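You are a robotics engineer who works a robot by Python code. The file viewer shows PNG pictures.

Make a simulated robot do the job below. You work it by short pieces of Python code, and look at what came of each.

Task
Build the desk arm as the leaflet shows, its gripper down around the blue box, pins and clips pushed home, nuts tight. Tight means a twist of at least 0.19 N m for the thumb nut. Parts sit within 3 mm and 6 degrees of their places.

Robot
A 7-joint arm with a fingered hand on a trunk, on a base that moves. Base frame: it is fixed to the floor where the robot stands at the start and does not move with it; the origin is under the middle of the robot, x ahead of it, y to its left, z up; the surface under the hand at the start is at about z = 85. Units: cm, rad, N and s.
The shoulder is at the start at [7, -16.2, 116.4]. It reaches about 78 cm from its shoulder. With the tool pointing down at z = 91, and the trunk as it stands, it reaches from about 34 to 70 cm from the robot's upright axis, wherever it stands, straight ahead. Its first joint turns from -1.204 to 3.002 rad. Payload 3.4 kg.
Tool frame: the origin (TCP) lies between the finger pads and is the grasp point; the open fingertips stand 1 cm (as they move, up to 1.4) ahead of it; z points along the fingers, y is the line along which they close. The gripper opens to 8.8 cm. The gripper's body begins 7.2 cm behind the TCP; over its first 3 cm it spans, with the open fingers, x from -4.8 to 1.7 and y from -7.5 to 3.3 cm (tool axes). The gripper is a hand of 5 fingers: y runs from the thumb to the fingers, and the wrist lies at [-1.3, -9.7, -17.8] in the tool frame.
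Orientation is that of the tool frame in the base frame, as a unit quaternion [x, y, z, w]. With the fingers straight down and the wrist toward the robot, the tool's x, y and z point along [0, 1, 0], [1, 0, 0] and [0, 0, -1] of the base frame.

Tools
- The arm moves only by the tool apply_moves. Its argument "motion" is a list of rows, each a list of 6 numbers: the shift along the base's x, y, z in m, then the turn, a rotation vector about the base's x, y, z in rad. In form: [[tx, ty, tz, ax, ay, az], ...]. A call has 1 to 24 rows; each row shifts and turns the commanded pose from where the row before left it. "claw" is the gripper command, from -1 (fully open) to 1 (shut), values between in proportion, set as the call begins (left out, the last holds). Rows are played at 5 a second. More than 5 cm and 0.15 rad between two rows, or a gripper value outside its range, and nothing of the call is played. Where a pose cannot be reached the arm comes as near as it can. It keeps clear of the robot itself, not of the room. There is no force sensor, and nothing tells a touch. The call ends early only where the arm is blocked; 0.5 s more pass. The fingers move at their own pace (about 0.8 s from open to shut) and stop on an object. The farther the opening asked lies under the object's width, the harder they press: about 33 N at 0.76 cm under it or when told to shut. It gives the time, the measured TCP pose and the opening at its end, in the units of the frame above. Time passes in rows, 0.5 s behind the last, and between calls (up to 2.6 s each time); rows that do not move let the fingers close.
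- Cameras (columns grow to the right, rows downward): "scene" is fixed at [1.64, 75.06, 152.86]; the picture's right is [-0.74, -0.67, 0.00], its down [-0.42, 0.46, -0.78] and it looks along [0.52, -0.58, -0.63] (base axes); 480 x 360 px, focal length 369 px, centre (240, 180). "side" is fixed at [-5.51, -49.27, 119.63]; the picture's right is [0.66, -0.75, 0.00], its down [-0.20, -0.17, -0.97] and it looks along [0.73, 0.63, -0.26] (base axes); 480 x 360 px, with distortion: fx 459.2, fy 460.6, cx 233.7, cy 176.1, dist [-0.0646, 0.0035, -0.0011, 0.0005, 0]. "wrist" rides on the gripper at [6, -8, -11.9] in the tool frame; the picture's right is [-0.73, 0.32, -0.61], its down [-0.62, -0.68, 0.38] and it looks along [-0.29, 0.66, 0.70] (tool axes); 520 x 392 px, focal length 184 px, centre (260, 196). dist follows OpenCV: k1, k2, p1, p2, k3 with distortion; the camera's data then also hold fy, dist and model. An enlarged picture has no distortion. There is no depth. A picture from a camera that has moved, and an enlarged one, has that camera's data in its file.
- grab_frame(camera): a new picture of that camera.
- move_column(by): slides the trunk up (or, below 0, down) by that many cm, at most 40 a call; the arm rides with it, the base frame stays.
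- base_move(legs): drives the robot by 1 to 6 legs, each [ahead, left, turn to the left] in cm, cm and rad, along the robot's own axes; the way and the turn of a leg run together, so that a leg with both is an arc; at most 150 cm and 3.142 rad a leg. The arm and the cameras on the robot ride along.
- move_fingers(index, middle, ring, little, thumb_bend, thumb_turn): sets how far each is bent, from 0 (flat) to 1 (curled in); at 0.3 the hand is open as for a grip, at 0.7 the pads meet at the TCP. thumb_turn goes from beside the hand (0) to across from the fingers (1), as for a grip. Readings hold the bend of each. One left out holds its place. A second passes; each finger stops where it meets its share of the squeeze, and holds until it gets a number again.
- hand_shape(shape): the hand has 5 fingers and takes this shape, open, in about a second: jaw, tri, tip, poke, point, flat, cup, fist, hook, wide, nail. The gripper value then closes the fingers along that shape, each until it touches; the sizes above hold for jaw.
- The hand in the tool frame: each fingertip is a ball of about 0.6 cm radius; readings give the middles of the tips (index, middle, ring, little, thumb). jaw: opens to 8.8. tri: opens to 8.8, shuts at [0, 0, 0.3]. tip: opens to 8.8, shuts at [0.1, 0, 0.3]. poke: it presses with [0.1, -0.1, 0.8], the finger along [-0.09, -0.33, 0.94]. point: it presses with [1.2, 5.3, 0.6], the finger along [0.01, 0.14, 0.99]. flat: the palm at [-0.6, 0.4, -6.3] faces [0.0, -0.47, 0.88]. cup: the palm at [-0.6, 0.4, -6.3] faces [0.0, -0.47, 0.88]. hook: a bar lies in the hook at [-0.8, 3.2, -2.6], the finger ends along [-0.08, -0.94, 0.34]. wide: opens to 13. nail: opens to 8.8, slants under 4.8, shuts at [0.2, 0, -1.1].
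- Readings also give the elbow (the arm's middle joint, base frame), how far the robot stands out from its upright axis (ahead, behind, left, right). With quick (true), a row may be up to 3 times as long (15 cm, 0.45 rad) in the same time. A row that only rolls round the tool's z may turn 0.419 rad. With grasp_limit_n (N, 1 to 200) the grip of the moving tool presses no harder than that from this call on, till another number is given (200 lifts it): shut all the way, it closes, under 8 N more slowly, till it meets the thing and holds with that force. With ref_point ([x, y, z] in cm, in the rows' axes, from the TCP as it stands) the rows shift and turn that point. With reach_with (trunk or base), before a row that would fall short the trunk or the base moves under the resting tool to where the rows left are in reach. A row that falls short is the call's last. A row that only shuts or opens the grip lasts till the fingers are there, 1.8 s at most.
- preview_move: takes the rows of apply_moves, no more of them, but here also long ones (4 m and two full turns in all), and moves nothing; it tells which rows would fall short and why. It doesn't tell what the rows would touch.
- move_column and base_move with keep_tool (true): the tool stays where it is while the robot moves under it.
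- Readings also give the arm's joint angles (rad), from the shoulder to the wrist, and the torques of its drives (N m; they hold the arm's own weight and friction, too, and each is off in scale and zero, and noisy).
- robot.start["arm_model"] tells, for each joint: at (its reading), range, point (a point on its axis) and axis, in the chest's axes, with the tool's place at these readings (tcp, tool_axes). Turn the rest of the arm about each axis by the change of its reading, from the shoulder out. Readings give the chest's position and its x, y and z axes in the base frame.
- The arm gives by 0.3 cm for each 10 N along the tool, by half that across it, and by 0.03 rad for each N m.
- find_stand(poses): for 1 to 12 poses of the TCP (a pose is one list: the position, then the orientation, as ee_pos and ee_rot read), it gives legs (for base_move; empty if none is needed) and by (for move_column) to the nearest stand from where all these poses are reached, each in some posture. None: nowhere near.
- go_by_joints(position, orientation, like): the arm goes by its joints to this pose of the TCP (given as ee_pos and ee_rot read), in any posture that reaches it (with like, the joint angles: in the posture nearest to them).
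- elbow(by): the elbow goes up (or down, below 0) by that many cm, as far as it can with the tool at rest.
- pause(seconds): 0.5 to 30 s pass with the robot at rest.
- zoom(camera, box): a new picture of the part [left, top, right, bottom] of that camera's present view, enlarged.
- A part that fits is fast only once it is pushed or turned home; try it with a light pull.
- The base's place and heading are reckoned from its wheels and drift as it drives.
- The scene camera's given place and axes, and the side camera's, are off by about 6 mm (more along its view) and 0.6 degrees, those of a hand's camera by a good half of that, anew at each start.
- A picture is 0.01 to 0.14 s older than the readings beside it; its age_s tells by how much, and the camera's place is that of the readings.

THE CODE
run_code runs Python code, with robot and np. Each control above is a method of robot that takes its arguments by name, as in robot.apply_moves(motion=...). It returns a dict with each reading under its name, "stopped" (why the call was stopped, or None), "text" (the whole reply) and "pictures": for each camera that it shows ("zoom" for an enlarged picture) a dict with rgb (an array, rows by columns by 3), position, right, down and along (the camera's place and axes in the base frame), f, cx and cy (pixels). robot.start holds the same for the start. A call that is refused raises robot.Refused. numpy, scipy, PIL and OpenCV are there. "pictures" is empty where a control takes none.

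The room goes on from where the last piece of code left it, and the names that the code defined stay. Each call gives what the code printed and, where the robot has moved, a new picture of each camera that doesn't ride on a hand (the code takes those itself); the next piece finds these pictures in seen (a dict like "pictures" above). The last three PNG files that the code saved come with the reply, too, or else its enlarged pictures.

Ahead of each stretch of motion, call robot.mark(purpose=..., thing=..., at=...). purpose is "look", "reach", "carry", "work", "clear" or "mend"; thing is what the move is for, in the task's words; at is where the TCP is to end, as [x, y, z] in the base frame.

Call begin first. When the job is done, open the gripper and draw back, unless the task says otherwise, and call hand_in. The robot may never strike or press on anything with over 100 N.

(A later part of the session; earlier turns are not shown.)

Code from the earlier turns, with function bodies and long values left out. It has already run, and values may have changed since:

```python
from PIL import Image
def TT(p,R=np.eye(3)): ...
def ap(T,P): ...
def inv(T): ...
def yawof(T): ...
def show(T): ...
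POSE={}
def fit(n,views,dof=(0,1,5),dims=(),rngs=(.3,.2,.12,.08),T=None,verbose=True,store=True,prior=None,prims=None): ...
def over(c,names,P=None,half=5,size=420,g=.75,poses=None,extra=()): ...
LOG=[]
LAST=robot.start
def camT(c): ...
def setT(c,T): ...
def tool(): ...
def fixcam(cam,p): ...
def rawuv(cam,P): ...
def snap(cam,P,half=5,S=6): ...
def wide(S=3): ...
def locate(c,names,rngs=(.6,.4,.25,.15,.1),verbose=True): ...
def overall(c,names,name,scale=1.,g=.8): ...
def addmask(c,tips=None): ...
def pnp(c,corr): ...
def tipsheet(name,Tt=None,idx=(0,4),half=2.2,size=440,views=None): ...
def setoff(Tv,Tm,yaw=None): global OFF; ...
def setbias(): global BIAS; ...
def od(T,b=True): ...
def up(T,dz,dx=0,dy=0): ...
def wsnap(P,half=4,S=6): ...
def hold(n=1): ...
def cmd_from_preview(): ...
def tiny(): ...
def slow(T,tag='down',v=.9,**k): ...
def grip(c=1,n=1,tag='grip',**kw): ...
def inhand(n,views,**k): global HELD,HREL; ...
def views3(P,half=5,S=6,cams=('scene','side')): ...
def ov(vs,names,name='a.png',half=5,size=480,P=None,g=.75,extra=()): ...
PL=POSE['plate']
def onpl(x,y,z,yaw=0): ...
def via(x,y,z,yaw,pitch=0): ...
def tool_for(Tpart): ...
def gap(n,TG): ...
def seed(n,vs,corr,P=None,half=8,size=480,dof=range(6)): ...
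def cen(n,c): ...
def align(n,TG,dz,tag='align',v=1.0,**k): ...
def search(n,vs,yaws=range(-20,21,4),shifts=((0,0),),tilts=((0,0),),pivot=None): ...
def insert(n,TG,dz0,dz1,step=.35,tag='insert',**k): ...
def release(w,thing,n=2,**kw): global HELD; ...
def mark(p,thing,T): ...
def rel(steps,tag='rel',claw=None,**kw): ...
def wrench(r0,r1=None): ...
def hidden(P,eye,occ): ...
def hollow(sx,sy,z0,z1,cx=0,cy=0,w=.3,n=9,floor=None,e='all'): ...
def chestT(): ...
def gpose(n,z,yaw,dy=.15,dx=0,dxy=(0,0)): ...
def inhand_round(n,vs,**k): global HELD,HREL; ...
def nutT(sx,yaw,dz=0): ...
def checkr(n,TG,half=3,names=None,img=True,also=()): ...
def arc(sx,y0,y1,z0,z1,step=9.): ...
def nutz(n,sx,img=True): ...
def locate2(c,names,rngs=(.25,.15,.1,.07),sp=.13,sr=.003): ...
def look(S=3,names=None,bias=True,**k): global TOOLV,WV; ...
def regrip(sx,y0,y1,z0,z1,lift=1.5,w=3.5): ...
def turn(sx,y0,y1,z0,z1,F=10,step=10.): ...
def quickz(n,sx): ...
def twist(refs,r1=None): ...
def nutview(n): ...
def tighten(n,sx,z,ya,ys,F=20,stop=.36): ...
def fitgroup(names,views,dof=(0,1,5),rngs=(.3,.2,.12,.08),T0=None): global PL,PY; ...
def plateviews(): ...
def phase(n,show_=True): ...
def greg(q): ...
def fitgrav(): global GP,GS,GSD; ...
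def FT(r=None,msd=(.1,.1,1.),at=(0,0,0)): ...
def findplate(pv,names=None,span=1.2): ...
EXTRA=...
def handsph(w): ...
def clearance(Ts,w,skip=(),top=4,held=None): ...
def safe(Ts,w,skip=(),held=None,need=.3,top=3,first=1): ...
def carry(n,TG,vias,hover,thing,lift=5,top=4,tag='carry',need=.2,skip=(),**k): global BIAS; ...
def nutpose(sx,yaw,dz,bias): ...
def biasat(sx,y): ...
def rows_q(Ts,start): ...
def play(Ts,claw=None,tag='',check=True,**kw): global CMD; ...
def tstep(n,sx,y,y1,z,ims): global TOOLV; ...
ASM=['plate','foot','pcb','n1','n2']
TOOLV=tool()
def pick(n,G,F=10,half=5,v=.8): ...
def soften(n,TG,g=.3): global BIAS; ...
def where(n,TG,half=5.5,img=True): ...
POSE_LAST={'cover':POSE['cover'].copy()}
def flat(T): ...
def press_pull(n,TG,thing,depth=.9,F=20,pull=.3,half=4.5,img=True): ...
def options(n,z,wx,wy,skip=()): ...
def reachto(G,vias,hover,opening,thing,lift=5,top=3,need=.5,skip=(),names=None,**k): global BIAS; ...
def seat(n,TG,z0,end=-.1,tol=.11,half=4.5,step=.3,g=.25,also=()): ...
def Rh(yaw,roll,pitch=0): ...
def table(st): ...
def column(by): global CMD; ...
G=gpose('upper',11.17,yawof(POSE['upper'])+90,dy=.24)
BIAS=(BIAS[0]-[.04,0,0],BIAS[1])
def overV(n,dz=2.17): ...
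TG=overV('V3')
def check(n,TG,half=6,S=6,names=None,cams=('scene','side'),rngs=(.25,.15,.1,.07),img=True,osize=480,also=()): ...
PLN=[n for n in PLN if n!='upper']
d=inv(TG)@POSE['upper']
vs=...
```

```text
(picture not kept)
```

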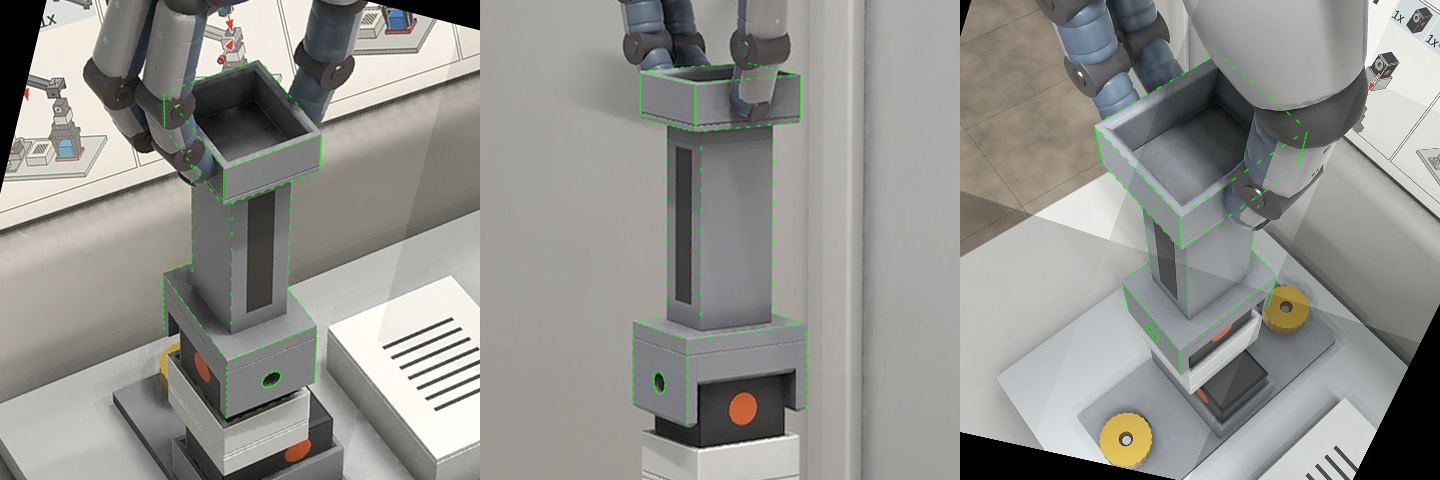

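```python
def where(n,TG,half=5.5,img=True):
    look(names=PLN,bias=False);POSE[n]=POSE_LAST.get(n,POSE[n]);vs=views3(cen(n,WV),half);inhand(n,vs,rngs=(.3,.2,.1,.07));POSE_LAST[n]=POSE[n].copy();gap(n,TG);print('  ',FT(),[LAST['fingertips'][i] for i in(0,1,4)])
    ov(vs,n,half=half,size=400) if img else tiny();return vs
z0=POSE['V3'][2,3]
vs=press_pull('upper',TG,'upper arm',depth=.65,F=17,pull=.38,half=8,img=False)
Image.fromarray(np.hstack([over(c,['upper','V3','br1'],P=POSE['upper'][:3,3],half=4,size=420) for c in vs])).save('a.png')
```

```text
press[4] t=473.3 pos [ 49.45  52.95 104.97] ypr [93.7  1.4 -0.6] w 2.72 
   err [-0.14  0.29  0.45] [ 0.007 -0.005 -0.   ] elbow [ 51.  16. 124.] q [ 1.27  0.46 -1.47  1.56  1.26 -0.87  0.05]
locate: n 438 med 0.017 d [0.05 0.01 0.08] [ 0.004  0.005 -0.001]
tool [ 49.93  52.03 104.91] [92.9   1.61 -0.36] 
upper [50.19 51.95 93.72] yaw 2.8 up(-0.003 -0.003) {} n [162, 168, 123] med 0.015
   in hand [-0.19 -0.41 11.18] tilt [ 0.025 -0.003]
   off target: xyz [-0.034 -0.021 -0.041] rot deg [ 0.17 -0.21 -2.11]
   F [ 0.7 -0.5 10.6] M [-0.02  0.01  0.04] [[0.69, 1.9, 0.25], [-0.8, 1.95, 0.29], [-0.04, -2.25, 0.28]]
pull[3] t=474.1 pos [ 49.58  52.83 105.4 ] ypr [93.8  1.2 -0.4] w 2.65 
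   err [-0.01  0.17 -0.15] [ 0.004 -0.001  0.002] elbow [ 51.  17. 124.] q [ 1.28  0.46 -1.46  1.57  1.27 -0.88  0.06]
locate: n 444 med 0.017 d [-0.01  0.03 -0.01] [ 0.002  0.004 -0.004]
tool [ 50.    51.94 105.26] [92.86  1.35 -0.18] 
upper [50.20 51.93 93.95] yaw 2.8 up(0.000 -0.011) {} n [158, 169, 122] med 0.015
   in hand [-0.17 -0.28 11.31] tilt [ 0.012 -0.003]
   off target: xyz [-0.024 -0.04   0.182] rot deg [ 0.65 -0.04 -2.1 ]
   F [ 0.2  1.  -1.4] M [-0.03 -0.05 -0.08] [[0.69, 1.9, 0.25], [-0.71, 1.9, 0.41], [0.03, -2.29, 0.3]]
rose by 0.223
at 474 s; pictures: scene, side, t.png, a.png
```

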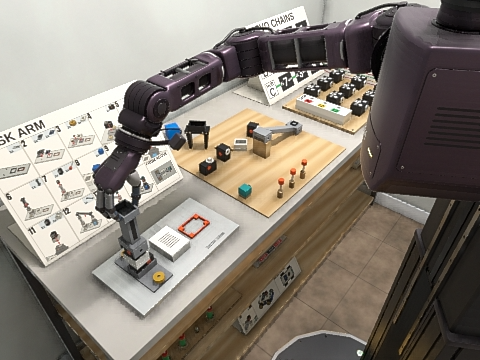

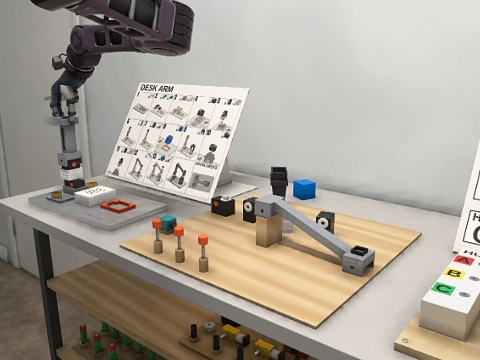

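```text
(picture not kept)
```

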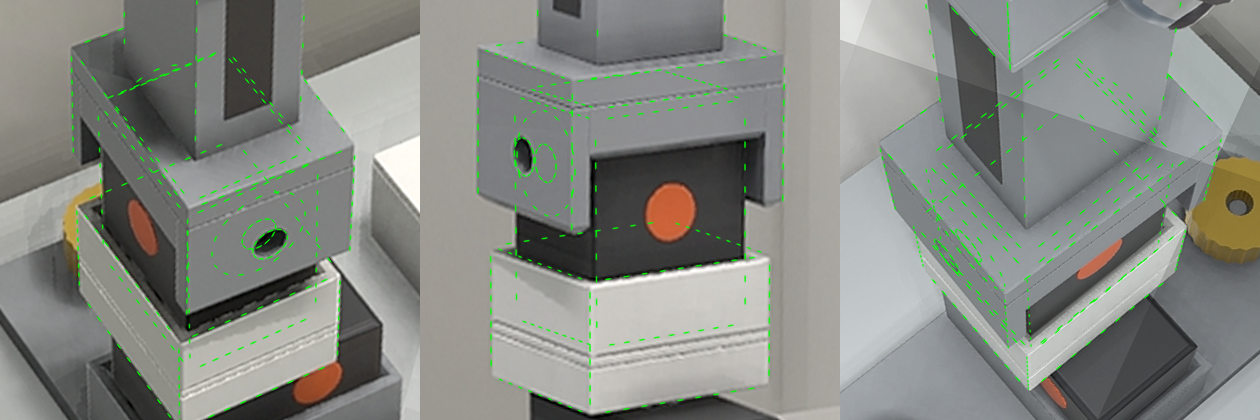

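```python
import inspect
names=['Rt','Rh','TT','Tp','ap','inv','up','flat','onpl','od','via','gpose','overV','tool_for','plan','preview','play','go','slow','rel','hold','cl','grip','release','mark','column','reachto','pick','carry','check','checkr','inhand_round','inhand','soften','align','insert','seat','press_pull','where','gap','look','snap','wsnap','views3','plateviews','fit','fitgroup','findplate','search','seed','over','ov','overall','virt','row','FT','clearance','safe','options','reach','chestT','chest','table','tiny','meas','pnp','locate','setoff']
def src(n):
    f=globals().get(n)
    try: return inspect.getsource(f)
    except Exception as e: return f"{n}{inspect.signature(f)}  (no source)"
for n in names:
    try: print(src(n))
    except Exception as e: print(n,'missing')
```

```text
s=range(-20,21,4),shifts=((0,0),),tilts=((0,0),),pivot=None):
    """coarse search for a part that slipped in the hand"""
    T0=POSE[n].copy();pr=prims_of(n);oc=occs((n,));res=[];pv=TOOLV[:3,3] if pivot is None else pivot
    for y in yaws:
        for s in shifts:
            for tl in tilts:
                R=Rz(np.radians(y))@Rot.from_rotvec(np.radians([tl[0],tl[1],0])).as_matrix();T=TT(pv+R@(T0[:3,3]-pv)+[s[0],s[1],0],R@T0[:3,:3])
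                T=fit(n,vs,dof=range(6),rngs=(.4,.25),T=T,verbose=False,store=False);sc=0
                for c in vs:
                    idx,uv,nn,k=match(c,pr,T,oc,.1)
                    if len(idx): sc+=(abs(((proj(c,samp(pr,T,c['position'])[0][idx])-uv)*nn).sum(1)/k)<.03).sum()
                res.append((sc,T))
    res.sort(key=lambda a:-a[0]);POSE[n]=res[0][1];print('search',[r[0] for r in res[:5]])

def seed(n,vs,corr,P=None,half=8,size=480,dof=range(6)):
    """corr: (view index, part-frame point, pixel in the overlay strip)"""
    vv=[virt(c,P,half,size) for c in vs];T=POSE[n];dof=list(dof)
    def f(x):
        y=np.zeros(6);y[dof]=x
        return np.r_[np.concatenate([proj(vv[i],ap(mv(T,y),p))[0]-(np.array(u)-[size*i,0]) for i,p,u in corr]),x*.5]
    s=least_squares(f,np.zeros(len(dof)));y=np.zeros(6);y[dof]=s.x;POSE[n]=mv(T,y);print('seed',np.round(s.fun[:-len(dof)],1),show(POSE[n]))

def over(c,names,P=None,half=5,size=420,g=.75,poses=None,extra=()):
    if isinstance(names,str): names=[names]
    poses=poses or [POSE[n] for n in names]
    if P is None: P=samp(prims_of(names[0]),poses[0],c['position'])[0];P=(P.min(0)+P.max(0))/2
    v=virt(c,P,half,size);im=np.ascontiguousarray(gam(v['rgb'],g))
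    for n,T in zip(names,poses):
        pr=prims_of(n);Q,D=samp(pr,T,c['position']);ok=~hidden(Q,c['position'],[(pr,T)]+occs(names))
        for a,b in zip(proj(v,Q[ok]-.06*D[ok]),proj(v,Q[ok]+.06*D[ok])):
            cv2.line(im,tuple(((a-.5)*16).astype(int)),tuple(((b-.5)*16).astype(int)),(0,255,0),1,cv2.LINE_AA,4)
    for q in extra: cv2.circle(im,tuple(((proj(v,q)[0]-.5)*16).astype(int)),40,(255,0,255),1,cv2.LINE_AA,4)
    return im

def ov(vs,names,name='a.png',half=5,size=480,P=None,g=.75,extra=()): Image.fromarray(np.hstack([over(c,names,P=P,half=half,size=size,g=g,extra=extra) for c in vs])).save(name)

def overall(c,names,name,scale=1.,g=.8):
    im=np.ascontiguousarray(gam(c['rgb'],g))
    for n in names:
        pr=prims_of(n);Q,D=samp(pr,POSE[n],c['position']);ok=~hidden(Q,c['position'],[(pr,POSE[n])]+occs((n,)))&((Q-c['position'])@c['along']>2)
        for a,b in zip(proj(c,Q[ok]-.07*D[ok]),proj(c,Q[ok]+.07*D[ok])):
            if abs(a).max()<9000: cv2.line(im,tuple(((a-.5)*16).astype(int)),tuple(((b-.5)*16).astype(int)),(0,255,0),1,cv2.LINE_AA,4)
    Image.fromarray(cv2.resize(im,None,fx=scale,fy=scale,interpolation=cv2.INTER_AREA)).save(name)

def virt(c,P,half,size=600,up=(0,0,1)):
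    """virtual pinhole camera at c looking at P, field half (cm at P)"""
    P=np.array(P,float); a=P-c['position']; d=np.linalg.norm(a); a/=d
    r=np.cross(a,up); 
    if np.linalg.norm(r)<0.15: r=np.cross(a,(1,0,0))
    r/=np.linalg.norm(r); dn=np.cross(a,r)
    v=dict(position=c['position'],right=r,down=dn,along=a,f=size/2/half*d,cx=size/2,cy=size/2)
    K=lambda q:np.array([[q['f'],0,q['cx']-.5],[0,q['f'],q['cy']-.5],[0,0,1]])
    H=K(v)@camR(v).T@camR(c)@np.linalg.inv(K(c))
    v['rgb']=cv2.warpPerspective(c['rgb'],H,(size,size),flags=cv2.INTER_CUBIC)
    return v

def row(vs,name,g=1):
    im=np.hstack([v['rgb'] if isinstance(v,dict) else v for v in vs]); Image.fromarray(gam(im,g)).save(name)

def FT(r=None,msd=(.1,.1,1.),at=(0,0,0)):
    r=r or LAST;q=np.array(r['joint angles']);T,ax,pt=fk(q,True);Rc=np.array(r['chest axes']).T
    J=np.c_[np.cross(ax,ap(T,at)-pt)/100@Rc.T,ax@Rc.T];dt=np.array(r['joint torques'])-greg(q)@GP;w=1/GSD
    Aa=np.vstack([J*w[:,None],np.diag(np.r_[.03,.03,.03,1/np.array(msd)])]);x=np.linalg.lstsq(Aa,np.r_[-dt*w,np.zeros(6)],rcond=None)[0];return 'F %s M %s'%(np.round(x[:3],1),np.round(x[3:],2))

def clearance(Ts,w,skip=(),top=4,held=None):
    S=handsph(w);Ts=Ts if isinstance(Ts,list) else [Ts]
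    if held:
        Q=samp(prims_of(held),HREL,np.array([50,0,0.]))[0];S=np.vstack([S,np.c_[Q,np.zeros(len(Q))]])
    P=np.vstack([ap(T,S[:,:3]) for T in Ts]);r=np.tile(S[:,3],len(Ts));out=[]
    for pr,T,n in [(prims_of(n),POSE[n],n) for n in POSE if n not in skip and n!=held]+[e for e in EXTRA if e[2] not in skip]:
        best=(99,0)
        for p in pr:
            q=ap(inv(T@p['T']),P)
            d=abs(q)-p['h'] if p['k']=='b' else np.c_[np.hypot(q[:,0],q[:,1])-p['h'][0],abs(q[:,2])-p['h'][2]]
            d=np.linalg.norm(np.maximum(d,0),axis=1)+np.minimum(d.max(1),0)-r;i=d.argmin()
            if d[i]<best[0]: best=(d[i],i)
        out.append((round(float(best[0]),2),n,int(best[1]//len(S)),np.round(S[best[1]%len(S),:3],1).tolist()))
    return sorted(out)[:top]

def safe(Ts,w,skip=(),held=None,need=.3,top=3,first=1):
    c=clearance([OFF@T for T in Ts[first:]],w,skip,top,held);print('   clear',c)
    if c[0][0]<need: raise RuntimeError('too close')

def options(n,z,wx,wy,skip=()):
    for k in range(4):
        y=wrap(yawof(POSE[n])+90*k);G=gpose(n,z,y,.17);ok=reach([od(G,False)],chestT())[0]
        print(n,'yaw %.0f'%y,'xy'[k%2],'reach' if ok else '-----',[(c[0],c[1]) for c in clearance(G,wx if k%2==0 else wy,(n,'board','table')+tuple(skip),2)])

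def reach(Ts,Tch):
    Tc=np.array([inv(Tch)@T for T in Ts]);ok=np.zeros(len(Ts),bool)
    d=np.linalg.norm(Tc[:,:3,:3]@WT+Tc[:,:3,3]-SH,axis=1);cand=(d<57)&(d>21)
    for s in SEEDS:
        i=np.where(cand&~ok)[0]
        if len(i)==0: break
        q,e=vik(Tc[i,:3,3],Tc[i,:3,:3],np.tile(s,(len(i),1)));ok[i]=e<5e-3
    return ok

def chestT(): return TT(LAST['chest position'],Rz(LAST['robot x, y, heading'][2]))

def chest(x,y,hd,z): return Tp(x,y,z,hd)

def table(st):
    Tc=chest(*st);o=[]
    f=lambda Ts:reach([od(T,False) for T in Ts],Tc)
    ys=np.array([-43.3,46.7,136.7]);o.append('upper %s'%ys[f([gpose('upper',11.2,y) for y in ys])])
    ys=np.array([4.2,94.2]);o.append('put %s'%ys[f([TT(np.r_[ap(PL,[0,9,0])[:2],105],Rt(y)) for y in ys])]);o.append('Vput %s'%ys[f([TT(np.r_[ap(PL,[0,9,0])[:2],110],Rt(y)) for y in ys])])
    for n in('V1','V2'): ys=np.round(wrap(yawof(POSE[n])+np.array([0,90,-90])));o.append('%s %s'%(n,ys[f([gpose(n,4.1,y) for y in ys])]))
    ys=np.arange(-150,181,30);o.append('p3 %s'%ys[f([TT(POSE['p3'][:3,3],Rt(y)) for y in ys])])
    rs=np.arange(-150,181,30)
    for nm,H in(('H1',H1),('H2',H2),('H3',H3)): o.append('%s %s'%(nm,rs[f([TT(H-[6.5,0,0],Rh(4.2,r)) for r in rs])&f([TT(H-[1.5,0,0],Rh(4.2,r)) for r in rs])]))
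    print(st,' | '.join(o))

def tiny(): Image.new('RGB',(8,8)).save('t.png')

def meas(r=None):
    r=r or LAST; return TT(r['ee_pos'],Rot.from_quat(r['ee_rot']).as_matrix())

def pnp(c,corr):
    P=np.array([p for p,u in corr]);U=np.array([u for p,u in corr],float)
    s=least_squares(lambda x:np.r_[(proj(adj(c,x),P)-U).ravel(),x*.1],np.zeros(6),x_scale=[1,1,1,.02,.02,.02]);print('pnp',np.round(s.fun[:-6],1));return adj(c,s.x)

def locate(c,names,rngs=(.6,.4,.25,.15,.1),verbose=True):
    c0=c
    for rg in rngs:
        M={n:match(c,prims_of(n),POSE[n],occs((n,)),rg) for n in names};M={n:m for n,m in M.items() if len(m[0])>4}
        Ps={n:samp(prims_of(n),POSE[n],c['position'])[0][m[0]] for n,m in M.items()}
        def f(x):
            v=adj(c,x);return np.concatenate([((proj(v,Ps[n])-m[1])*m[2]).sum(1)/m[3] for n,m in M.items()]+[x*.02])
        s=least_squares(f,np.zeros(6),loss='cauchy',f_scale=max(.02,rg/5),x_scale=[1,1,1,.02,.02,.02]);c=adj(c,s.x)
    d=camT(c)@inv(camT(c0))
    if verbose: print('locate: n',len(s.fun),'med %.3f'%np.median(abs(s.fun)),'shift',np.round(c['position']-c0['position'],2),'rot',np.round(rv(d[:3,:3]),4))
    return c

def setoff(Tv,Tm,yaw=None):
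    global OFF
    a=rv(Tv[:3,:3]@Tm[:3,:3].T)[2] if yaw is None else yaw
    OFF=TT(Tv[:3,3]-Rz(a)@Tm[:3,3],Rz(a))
at 474 s; pictures: none, as the robot has not moved
```

```python
mark('carry','upper arm',up(TOOLV,-.35))
rel([(0,0,-.2),(0,0,-.15)],check=False)
release(4.8,'upper arm',n=1)
if 'upper' not in ASM: ASM.append('upper')
POSE['upper']=up(POSE['upper'],-.22)
look(names=PLN)
vs=views3(cen('upper',WV),7.5)
fit('upper',vs,dof=range(6))
if 'upper' not in PLN: PLN.append('upper')
print(ASM,PLN)
print(np.round(inv(PL)@POSE['upper'],3))
ov(vs,['upper'],half=7.5,size=520)
import os
print([f for f in os.listdir('.') if f.endswith('.png')])
```

```text
rel[2] t=474.8 pos [ 49.56  52.87 105.15] ypr [93.8  1.2 -0.4] w 2.69 
   err [-0.03  0.21 -0.05] [ 0.004 -0.001  0.002] elbow [ 51.  17. 124.] q [ 1.27  0.46 -1.46  1.57  1.27 -0.88  0.05]
open[1] t=476.1 pos [ 49.55  52.86 105.16] ypr [93.8  1.2 -0.4] w 4.89 
   tips [[0.73, 2.99, 0.36], [-0.8, 3.04, 0.4], [0.0, -3.2, 0.32]]
locate: n 437 med 0.016 d [-0.01  0.02  0.03] [ 0.003  0.003 -0.004]
tool [ 49.97  51.95 105.06] [92.89  1.41 -0.21] bias [-0.05  0.22 -0.01] [ 0.007  0.002 -0.002]
upper [50.21 51.94 93.73] yaw 2.4 up(-0.001 -0.001) {} n [167, 167, 128] med 0.014
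['plate', 'foot', 'pcb', 'n1', 'n2', 'cover', 'HB', 'br1', 'V3', 'upper'] ['plate', 'board', 'foot', 'n1', 'n2', 'HA', 'cam', 'grip', 'V1', 'p1', 'p2', 'cover', 'HB', 'br1', 'V3', 'upper']
[[ 1.     0.031 -0.001  0.015]
 [-0.031  1.    -0.001  8.937]
 [ 0.001  0.001  1.     7.405]
 [ 0.     0.     0.     1.   ]]
['sc0.png', 'l1.png', 't.png', 'l2.png', 'a.png', 'l3.png', 'c.png', 'w.png', 'wr0.png', 'leaf_sc.png', 'sd0.png', 'b.png']
at 476 s; pictures: scene, side, a.png
```

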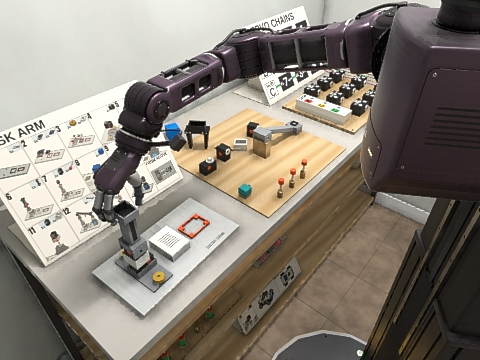

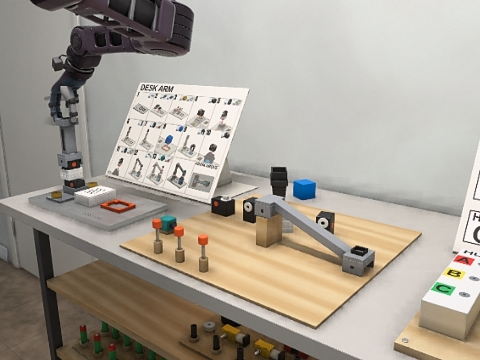

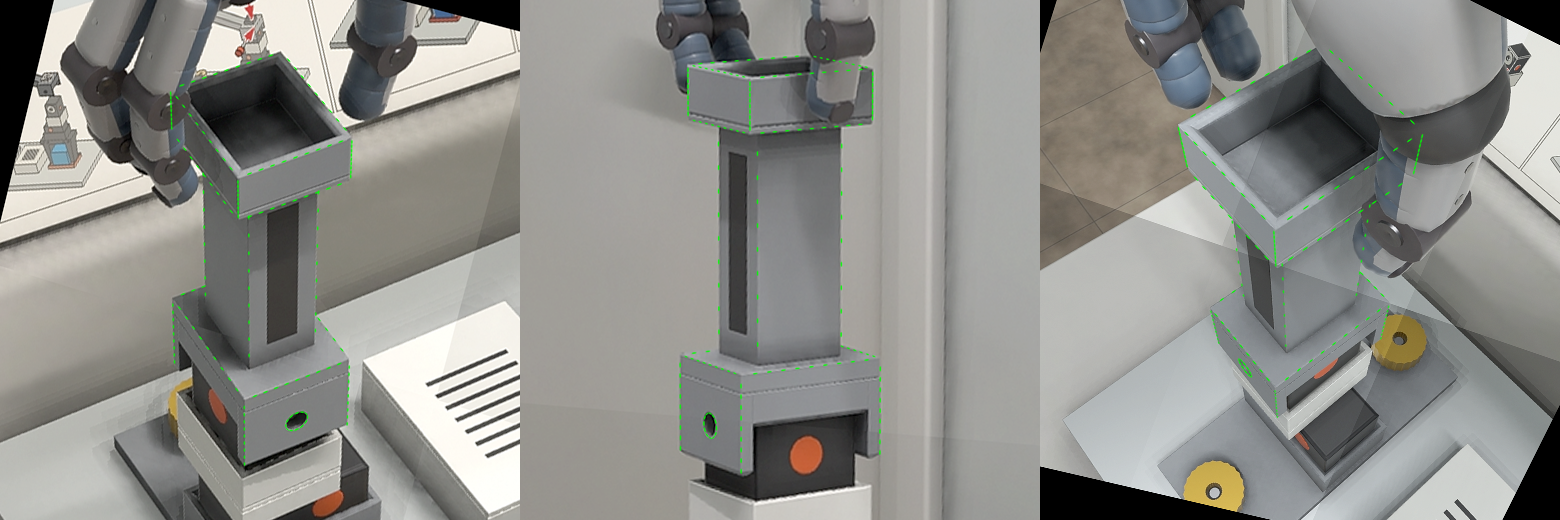

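```python
for f in ['l1.png','l2.png','l3.png','leaf_sc.png']:
    print(f,Image.open(f).size)
Image.open('l1.png').save('a.png');Image.open('l2.png').save('b.png');Image.open('l3.png').save('c.png')
```

```text
l1.png (2640, 680)
l2.png (2640, 680)
l3.png (2640, 680)
leaf_sc.png (2640, 1960)
at 476 s; pictures: none, as the robot has not moved
```

View /tmp/l2.png

```text
The path /tmp/l2.png does not exist. Please provide a valid path.
```

```python
print(os.getcwd())
a=np.array(Image.open('l2.png'));b=np.array(Image.open('l3.png'))
Image.fromarray(a[:,:,:3]).resize((2000,515)).save('x1.png');Image.fromarray(b[:,:,:3]).resize((2000,515)).save('x2.png')
```

```text
/workdir/runs/start0
at 476 s; pictures: x1.png, x2.png
```

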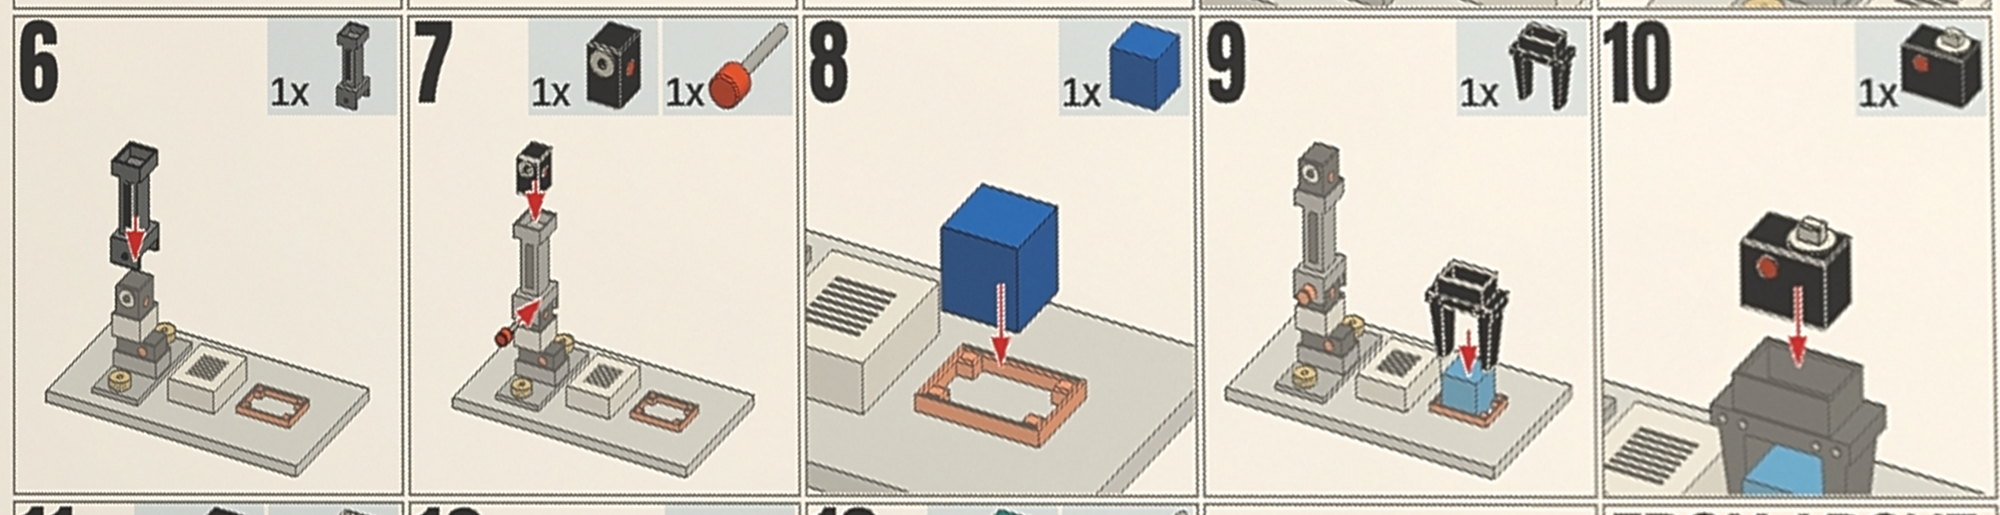

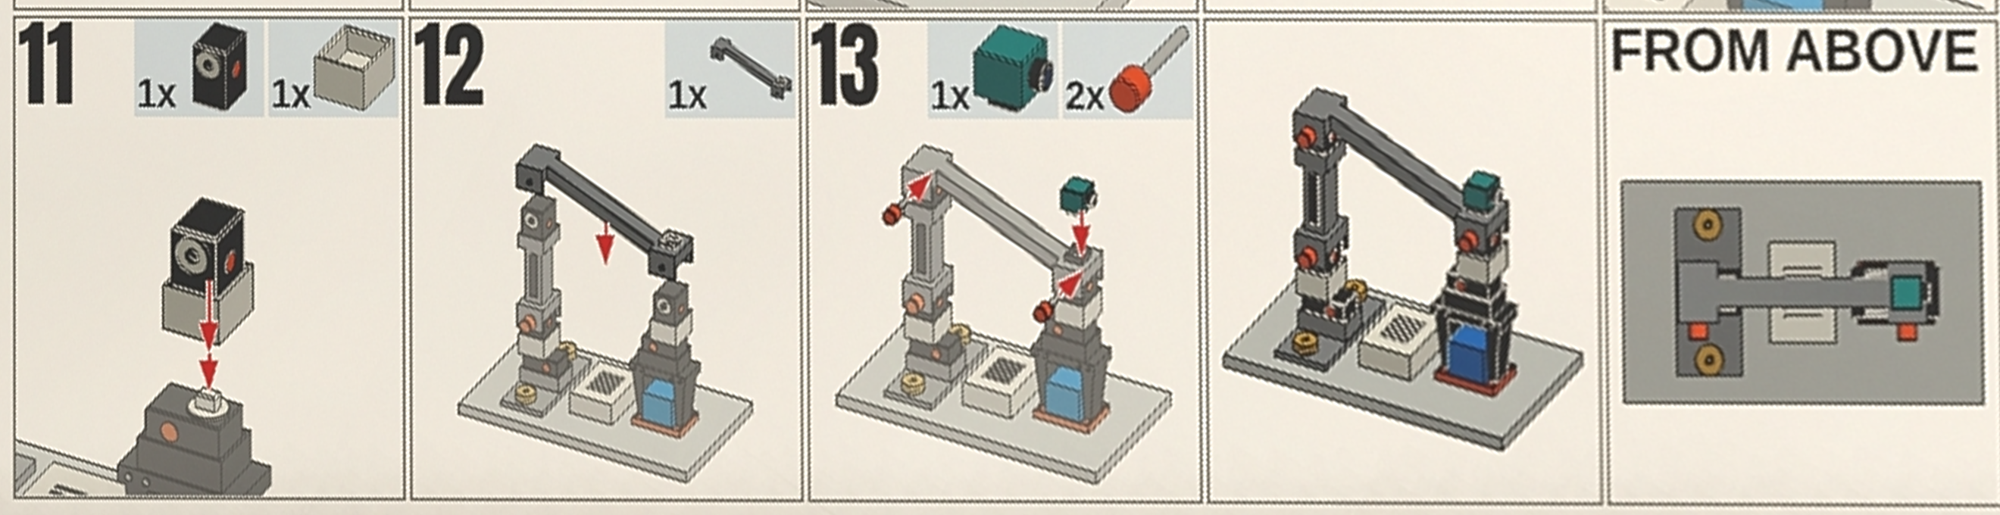

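```python
options('V1',4.05,4.7,4.1);options('V2',4.05,4.7,4.1)
print([e[2] for e in EXTRA])
print(LOG[-30:] if isinstance(LOG,list) and isinstance(LOG[-1],str) else len(LOG))
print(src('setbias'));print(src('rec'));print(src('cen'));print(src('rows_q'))
tiny()
```

```text
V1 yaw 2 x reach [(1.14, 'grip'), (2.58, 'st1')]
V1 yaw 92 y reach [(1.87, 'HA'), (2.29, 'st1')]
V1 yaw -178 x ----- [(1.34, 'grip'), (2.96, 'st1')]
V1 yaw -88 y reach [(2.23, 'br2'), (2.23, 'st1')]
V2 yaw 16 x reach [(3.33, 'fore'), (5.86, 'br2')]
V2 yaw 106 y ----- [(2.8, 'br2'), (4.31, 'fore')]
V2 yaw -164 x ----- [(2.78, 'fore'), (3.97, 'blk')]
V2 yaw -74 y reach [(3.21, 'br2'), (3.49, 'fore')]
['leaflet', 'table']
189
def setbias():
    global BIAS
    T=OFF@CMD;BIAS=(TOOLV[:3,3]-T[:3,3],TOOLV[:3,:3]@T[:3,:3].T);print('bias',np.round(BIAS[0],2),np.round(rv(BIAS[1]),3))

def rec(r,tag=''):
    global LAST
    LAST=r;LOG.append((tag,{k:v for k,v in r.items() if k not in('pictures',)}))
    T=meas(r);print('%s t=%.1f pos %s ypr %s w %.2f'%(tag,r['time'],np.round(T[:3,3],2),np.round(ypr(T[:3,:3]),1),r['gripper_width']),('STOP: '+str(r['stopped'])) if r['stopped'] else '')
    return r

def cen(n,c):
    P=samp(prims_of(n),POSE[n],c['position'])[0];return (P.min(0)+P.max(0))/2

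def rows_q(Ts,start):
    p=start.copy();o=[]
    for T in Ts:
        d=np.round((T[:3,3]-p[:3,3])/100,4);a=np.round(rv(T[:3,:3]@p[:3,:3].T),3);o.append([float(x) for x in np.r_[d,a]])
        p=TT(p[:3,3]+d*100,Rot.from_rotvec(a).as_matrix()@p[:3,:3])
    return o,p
at 476 s; pictures: t.png
```

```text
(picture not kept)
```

```python
G=gpose('V1',4.05,yawof(POSE['V1'])+90,.2)
reachto(G,[(56,36,110,92)],3.2,4.1,'elbow servo',lift=5,top=4,skip=('upper','V1'))
vs=views3(cen('V1',WV),4.5);fit('V1',vs);ov(vs,'V1',half=4.5,size=420)
```

```text
clear [(3.84, 'grip', 13, [-3.4, 1.0, -4.2]), (3.94, 'HA', 13, [0.7, 2.6, 0.3]), (4.69, 'br2', 13, [0.0, -2.6, 0.2])]
reach[16] t=480.3 pos [66.92  9.38 92.95] ypr [92.6 -0.   0. ] w 4.01 
   err [-0.07  0.06 -0.04] [ 0.    -0.     0.007] elbow [ 46.  -6. 123.] q [ 0.84  1.19 -1.31  1.03  2.31 -0.97 -1.63]
locate: n 1461 med 0.022 d [-0.07  0.08 -0.06] [ 0.001  0.001 -0.003]
tool [66.76  8.33 92.76] [91.79  0.08  0.05] bias [-0.14  0.14 -0.1 ] [0.002 0.001 0.004]
to go [ 0.11  0.05 -3.25]
V1 [66.86 8.18 85.45] yaw 1.1 up(0.000 0.000) {} n [143, 93, 126] med 0.013
at 480 s; pictures: scene, side, a.png
```

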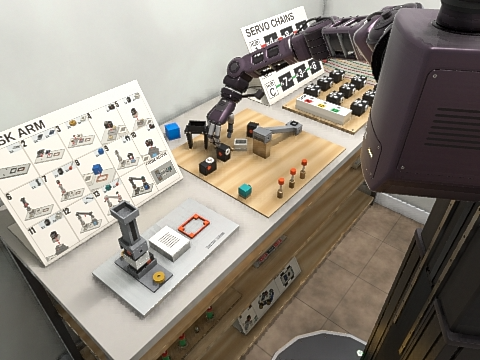

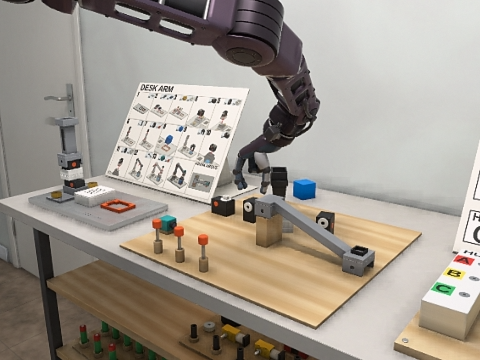

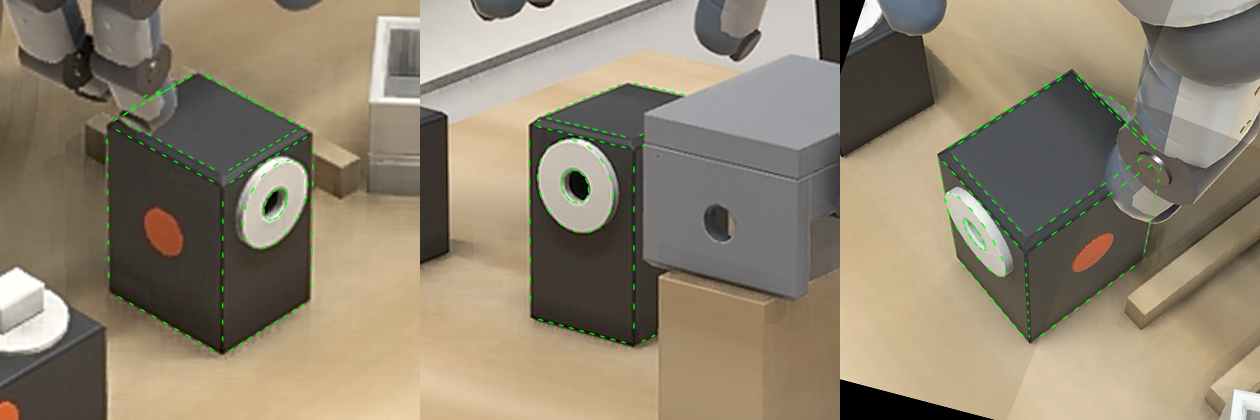

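```python
G=gpose('V1',4.05,yawof(POSE['V1'])+90,.2)
if 'V1' in PLN: PLN.remove('V1')
vs=pick('V1',G,10,4.5)
ov(vs,'V1',half=4.5,size=420)
```

```text
down[6] t=481.8 pos [67.    9.48 89.59] ypr [91.5 -0.2 -0.2] w 4.01 
   err [-0.09  0.1  -0.15] [-0.003 -0.003 -0.001] elbow [ 46.  -4. 121.] q [ 0.78  1.1  -1.28  0.91  2.34 -0.96 -1.7 ]
grip[1] t=483.3 pos [67.01  9.5  89.6 ] ypr [91.5 -0.2 -0.3] w 2.25 
   tips [[0.72, 1.7, 0.43], [-0.8, 1.79, 0.27], [0.04, -1.79, 0.21]]
locate: n 1190 med 0.023 d [0.06 0.1  0.01] [ 0.001  0.004 -0.   ]
tool [66.98  8.47 89.47] [90.77 -0.17 -0.14] bias [-0.02  0.23 -0.13] [-0.002 -0.002 -0.002]
V1 [66.88 8.40 85.45] yaw 1.3 up(-0.004 0.005) {} n [147, 97, 84] med 0.018
   in hand [ 0.1  -0.06  4.02] tilt [0.002 0.001]
at 483 s; pictures: scene, side, a.png
```

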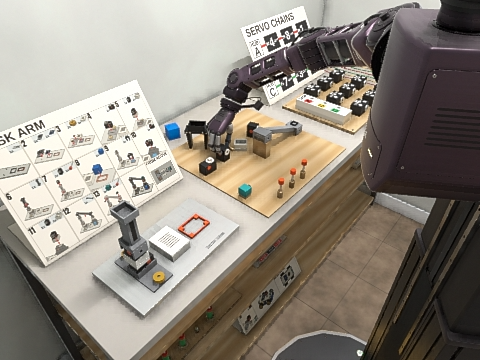

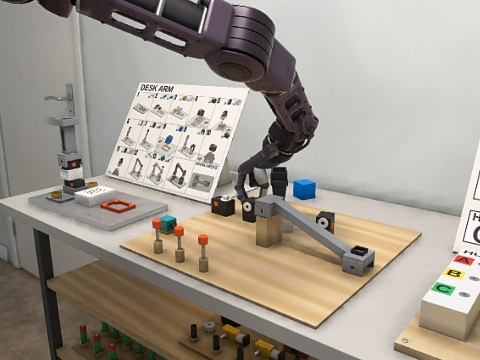

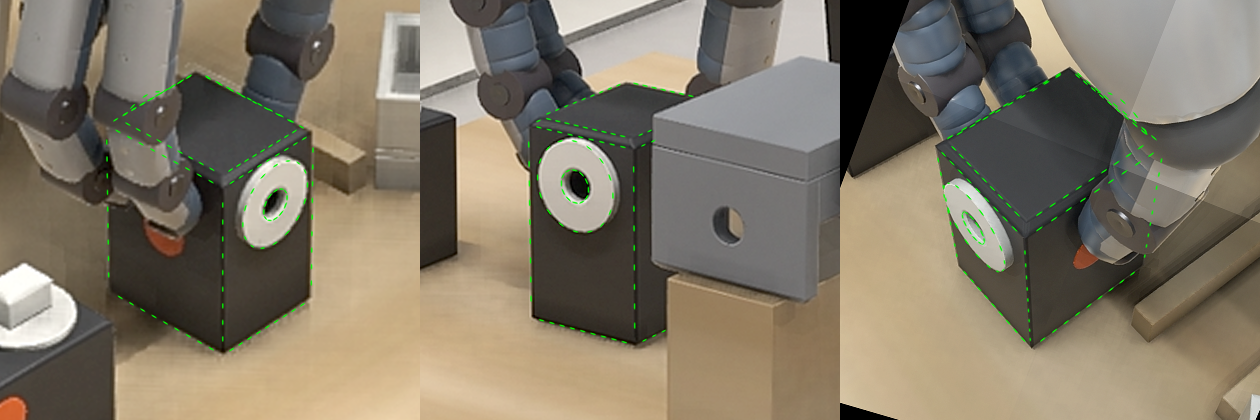

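```python
TG=flat(POSE['upper'])@TT([0,0,10.03])
carry('V1',TG,[(59,30,113,92)],3.6,'elbow servo',lift=8,top=2.5)
vs=check('V1',TG,5,6,names=PLN,also=('upper',),osize=440)
```

```text
hover [ 50.32  51.99 111.38] [91.9  0.1  0.1]
   clear [(2.39, 'upper', 16, [-1.2, 1.4, 3.9]), (3.19, 'st1', 0, [-0.6, -1.4, 3.8]), (4.01, 'board', 0, [1.5, 1.3, 3.9])]
   clear [(5.23, 'upper', 9, [0.1, 1.3, 3.9]), (8.62, 'HA', 0, [-1.6, 0.8, 3.9]), (9.96, 'grip', 0, [-1.6, -1.2, 3.8])]
carry[18] t=488.1 pos [ 49.84  52.75 111.58] ypr [92.4  0.2 -0.1] w 2.23 
   err [-0.09  0.02 -0.09] [ 0.001 -0.003 -0.002] elbow [ 52.  17. 128.] q [ 1.4   0.47 -1.43  1.6   1.35 -0.99  0.1 ]
locate: n 616 med 0.016 d [ 0.02  0.12 -0.02] [ 0.003  0.004 -0.002]
tool [ 50.29  51.94 111.43] [91.62  0.38  0.11] bias [-0.07  0.15 -0.11] [ 0.004  0.001 -0.004]
V1 [50.17 51.87 107.35] yaw 1.7 up(0.013 0.002) {} n [137, 122, 82] med 0.019
   in hand [ 0.11 -0.1   4.08] tilt [ 0.008 -0.012]
   off target: xyz [-0.047 -0.068  3.588] rot deg [-0.07  0.77 -0.69]
   tips [[0.72, 1.7, 0.43], [-0.81, 1.72, 0.33], [0.04, -1.79, 0.21]]
at 488 s; pictures: scene, side, a.png
```

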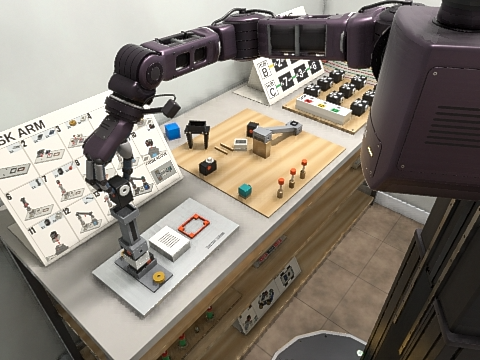

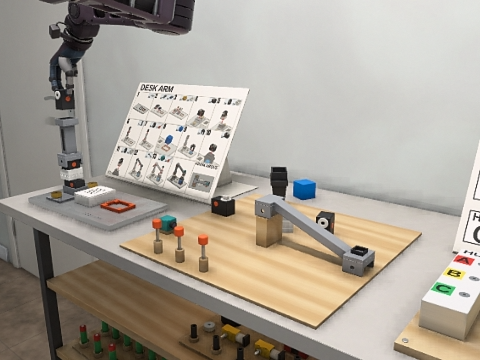

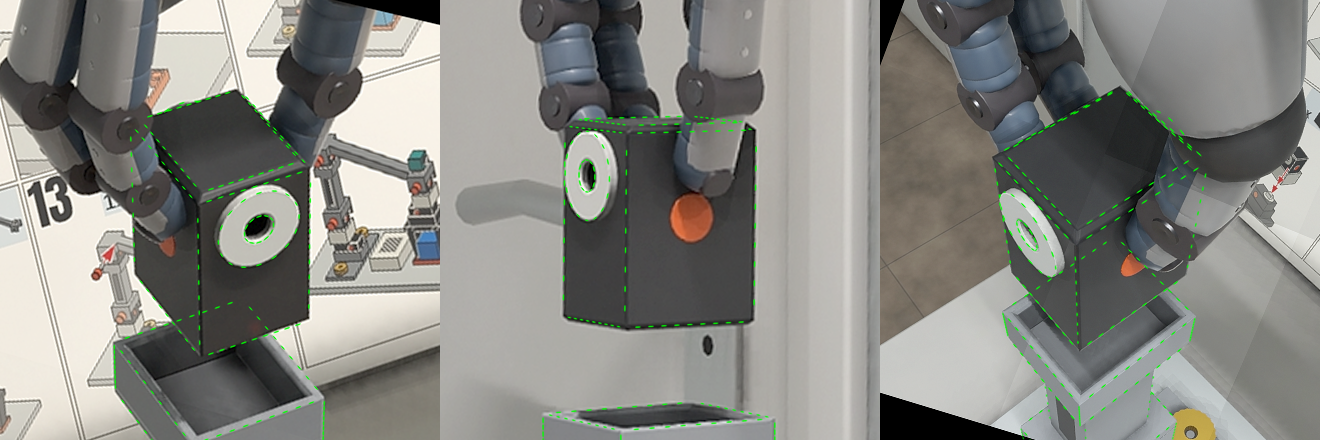

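```python
vs=seat('V1',TG,1.85,end=-.05,tol=.09,half=5,step=.3,also=('upper',))
```

```text
align[5] t=489.6 pos [ 50.01  52.86 109.73] ypr [92.8  0.2 -0.6] w 2.23 
   err [ 0.1   0.08 -0.2 ] [-0.     0.002 -0.008] elbow [ 52.  17. 127.] q [ 1.36  0.46 -1.44  1.59  1.32 -0.96  0.08]
locate: n 620 med 0.016 d [-0.02  0.06  0.09] [0.003 0.001 0.001]
tool [ 50.41  51.99 109.68] [92.13  0.37 -0.53] bias [ 0.07  0.15 -0.11] [ 0.002  0.003 -0.007]
V1 [50.35 51.93 105.61] yaw 2.4 up(0.002 0.001) {} n [135, 122, 82] med 0.019
   in hand [ 0.11 -0.09  4.07] tilt [ 0.008 -0.011]
   off target: xyz [ 0.132 -0.019  1.843] rot deg [-0.08  0.12 -0.04]
   tips [[0.72, 1.7, 0.43], [-0.81, 1.72, 0.33], [0.04, -1.79, 0.21]]
align[1] t=490.3 pos [ 49.79  53.03 109.7 ] ypr [93.4  0.7 -0.9] w 2.23 
   err [-0.01  0.25 -0.24] [ 0.006 -0.002  0.003] elbow [ 52.  17. 127.] q [ 1.36  0.46 -1.44  1.6   1.32 -0.96  0.08]
locate: n 622 med 0.015 d [ 0.   -0.01  0.16] [ 0.001  0.002 -0.002]
tool [ 50.22  52.09 109.72] [92.64  0.72 -0.85] bias [-0.01  0.24 -0.08] [ 0.007 -0.     0.001]
V1 [50.18 52.05 105.64] yaw 2.9 up(-0.003 -0.005) {} n [136, 122, 82] med 0.018
   in hand [ 0.11 -0.08  4.08] tilt [ 0.008 -0.012]
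   off target: xyz [-0.03   0.113  1.881] rot deg [ 0.27 -0.17  0.46]
   tips [[0.72, 1.7, 0.43], [-0.81, 1.72, 0.33], [0.04, -1.79, 0.21]]
at 490 s; pictures: scene, side, t.png, a.png
```

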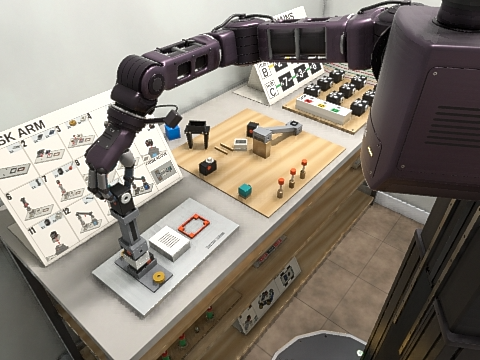

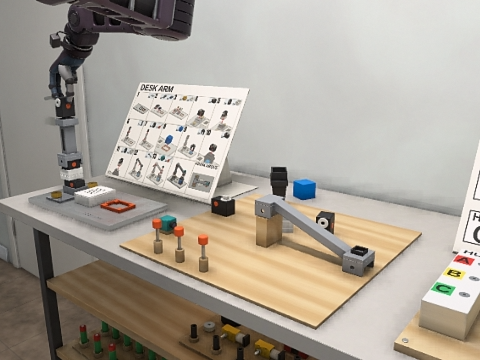

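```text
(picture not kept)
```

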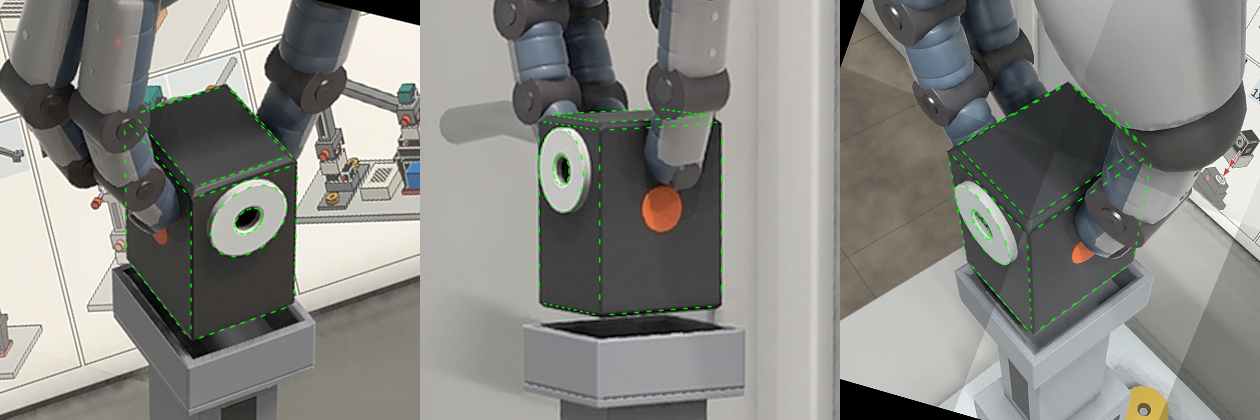

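```python
rel([(0.01,-.07,-.2),(0,0,-.2),(0,0,-.25),(0,0,-.3),(0,0,-.3),(0,0,-.3),(0,0,-.25)],tag='insert');print(FT())
vs=check('V1',TG,5,6,names=PLN,also=('upper',),osize=420)
```

```text
insert[7] t=492.2 pos [ 49.83  52.91 107.91] ypr [93.4  0.7 -0.9] w 2.24 
   err [ 0.01  0.2  -0.23] [ 0.006 -0.002  0.003] elbow [ 52.  17. 126.] q [ 1.33  0.46 -1.45  1.58  1.3  -0.93  0.07]
F [-0.3 -0.2 -0. ] M [-0.04 -0.1  -0.12]
locate: n 596 med 0.015 d [-0.02  0.04  0.22] [ 0.002  0.003 -0.002]
tool [ 50.24  52.02 107.99] [92.66  0.77 -0.75] bias [-0.01  0.25 -0.01] [0.008 0.002 0.001]
V1 [50.18 52.02 103.95] yaw 2.8 up(-0.016 -0.011) {} n [120, 99, 61] med 0.021
   in hand [ 0.11 -0.05  4.04] tilt [0.003 0.003]
   off target: xyz [-0.029  0.084  0.185] rot deg [ 0.6  -0.92  0.38]
   tips [[0.72, 1.7, 0.43], [-0.81, 1.72, 0.33], [0.02, -1.91, 0.21]]
at 492 s; pictures: scene, side, a.png
```

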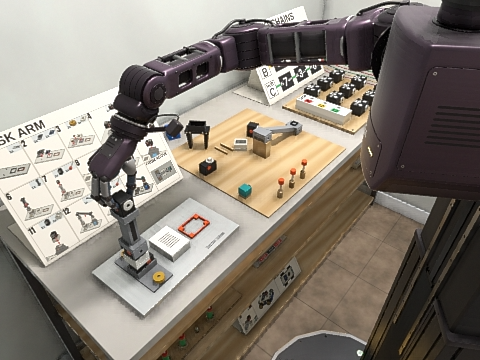

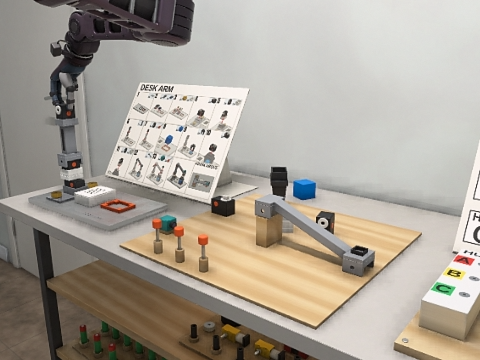

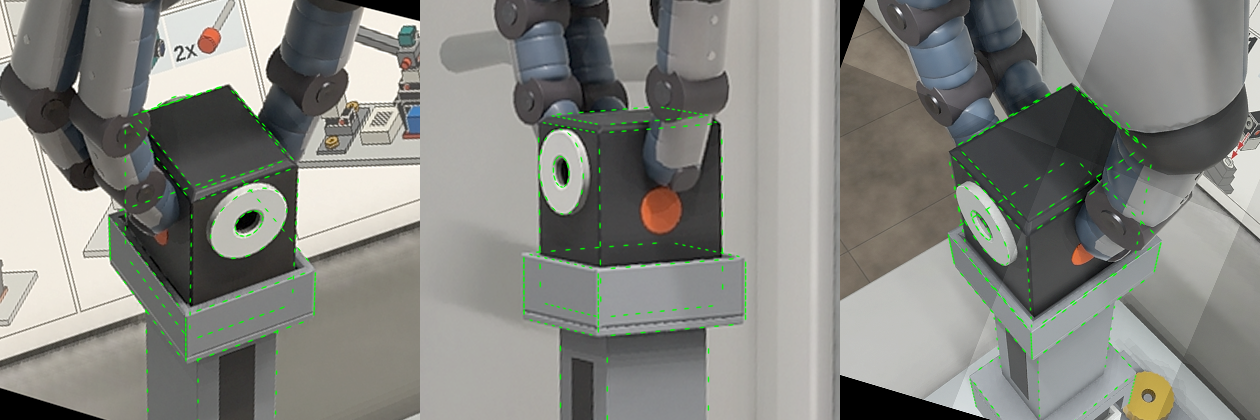

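```python
POSE_LAST['V1']=POSE['V1'].copy();mark('work','elbow servo',up(TOOLV,-.3))
rel([(0,-.02,-.2),(0,0,-.2)],tag='press',check=False)
vs=where('V1',TG,5)
```

```text
press[2] t=492.8 pos [ 49.75  53.05 107.85] ypr [93.4  0.8 -0.9] w 2.25 
   err [-0.07  0.36  0.11] [ 0.008 -0.002  0.003] elbow [ 51.  17. 126.] q [ 1.32  0.46 -1.45  1.58  1.29 -0.93  0.07]
locate: n 591 med 0.015 d [ 0.09 -0.09  0.08] [ 0.003  0.004 -0.001]
tool [ 50.27  52.03 107.8 ] [92.68  0.94 -0.72] 
V1 [50.12 51.98 103.80] yaw 3.0 up(0.010 0.004) {} n [120, 98, 61] med 0.023
   in hand [ 0.21 -0.1   3.99] tilt [ 0.02  -0.023]
   off target: xyz [-0.096  0.048  0.041] rot deg [-0.18  0.57  0.58]
   F [-0.  -1.1  5. ] M [ 0.01 -0.02 -0.01] [[0.72, 1.7, 0.43], [-0.81, 1.72, 0.33], [0.03, -1.93, 0.22]]
at 493 s; pictures: scene, side, a.png
```

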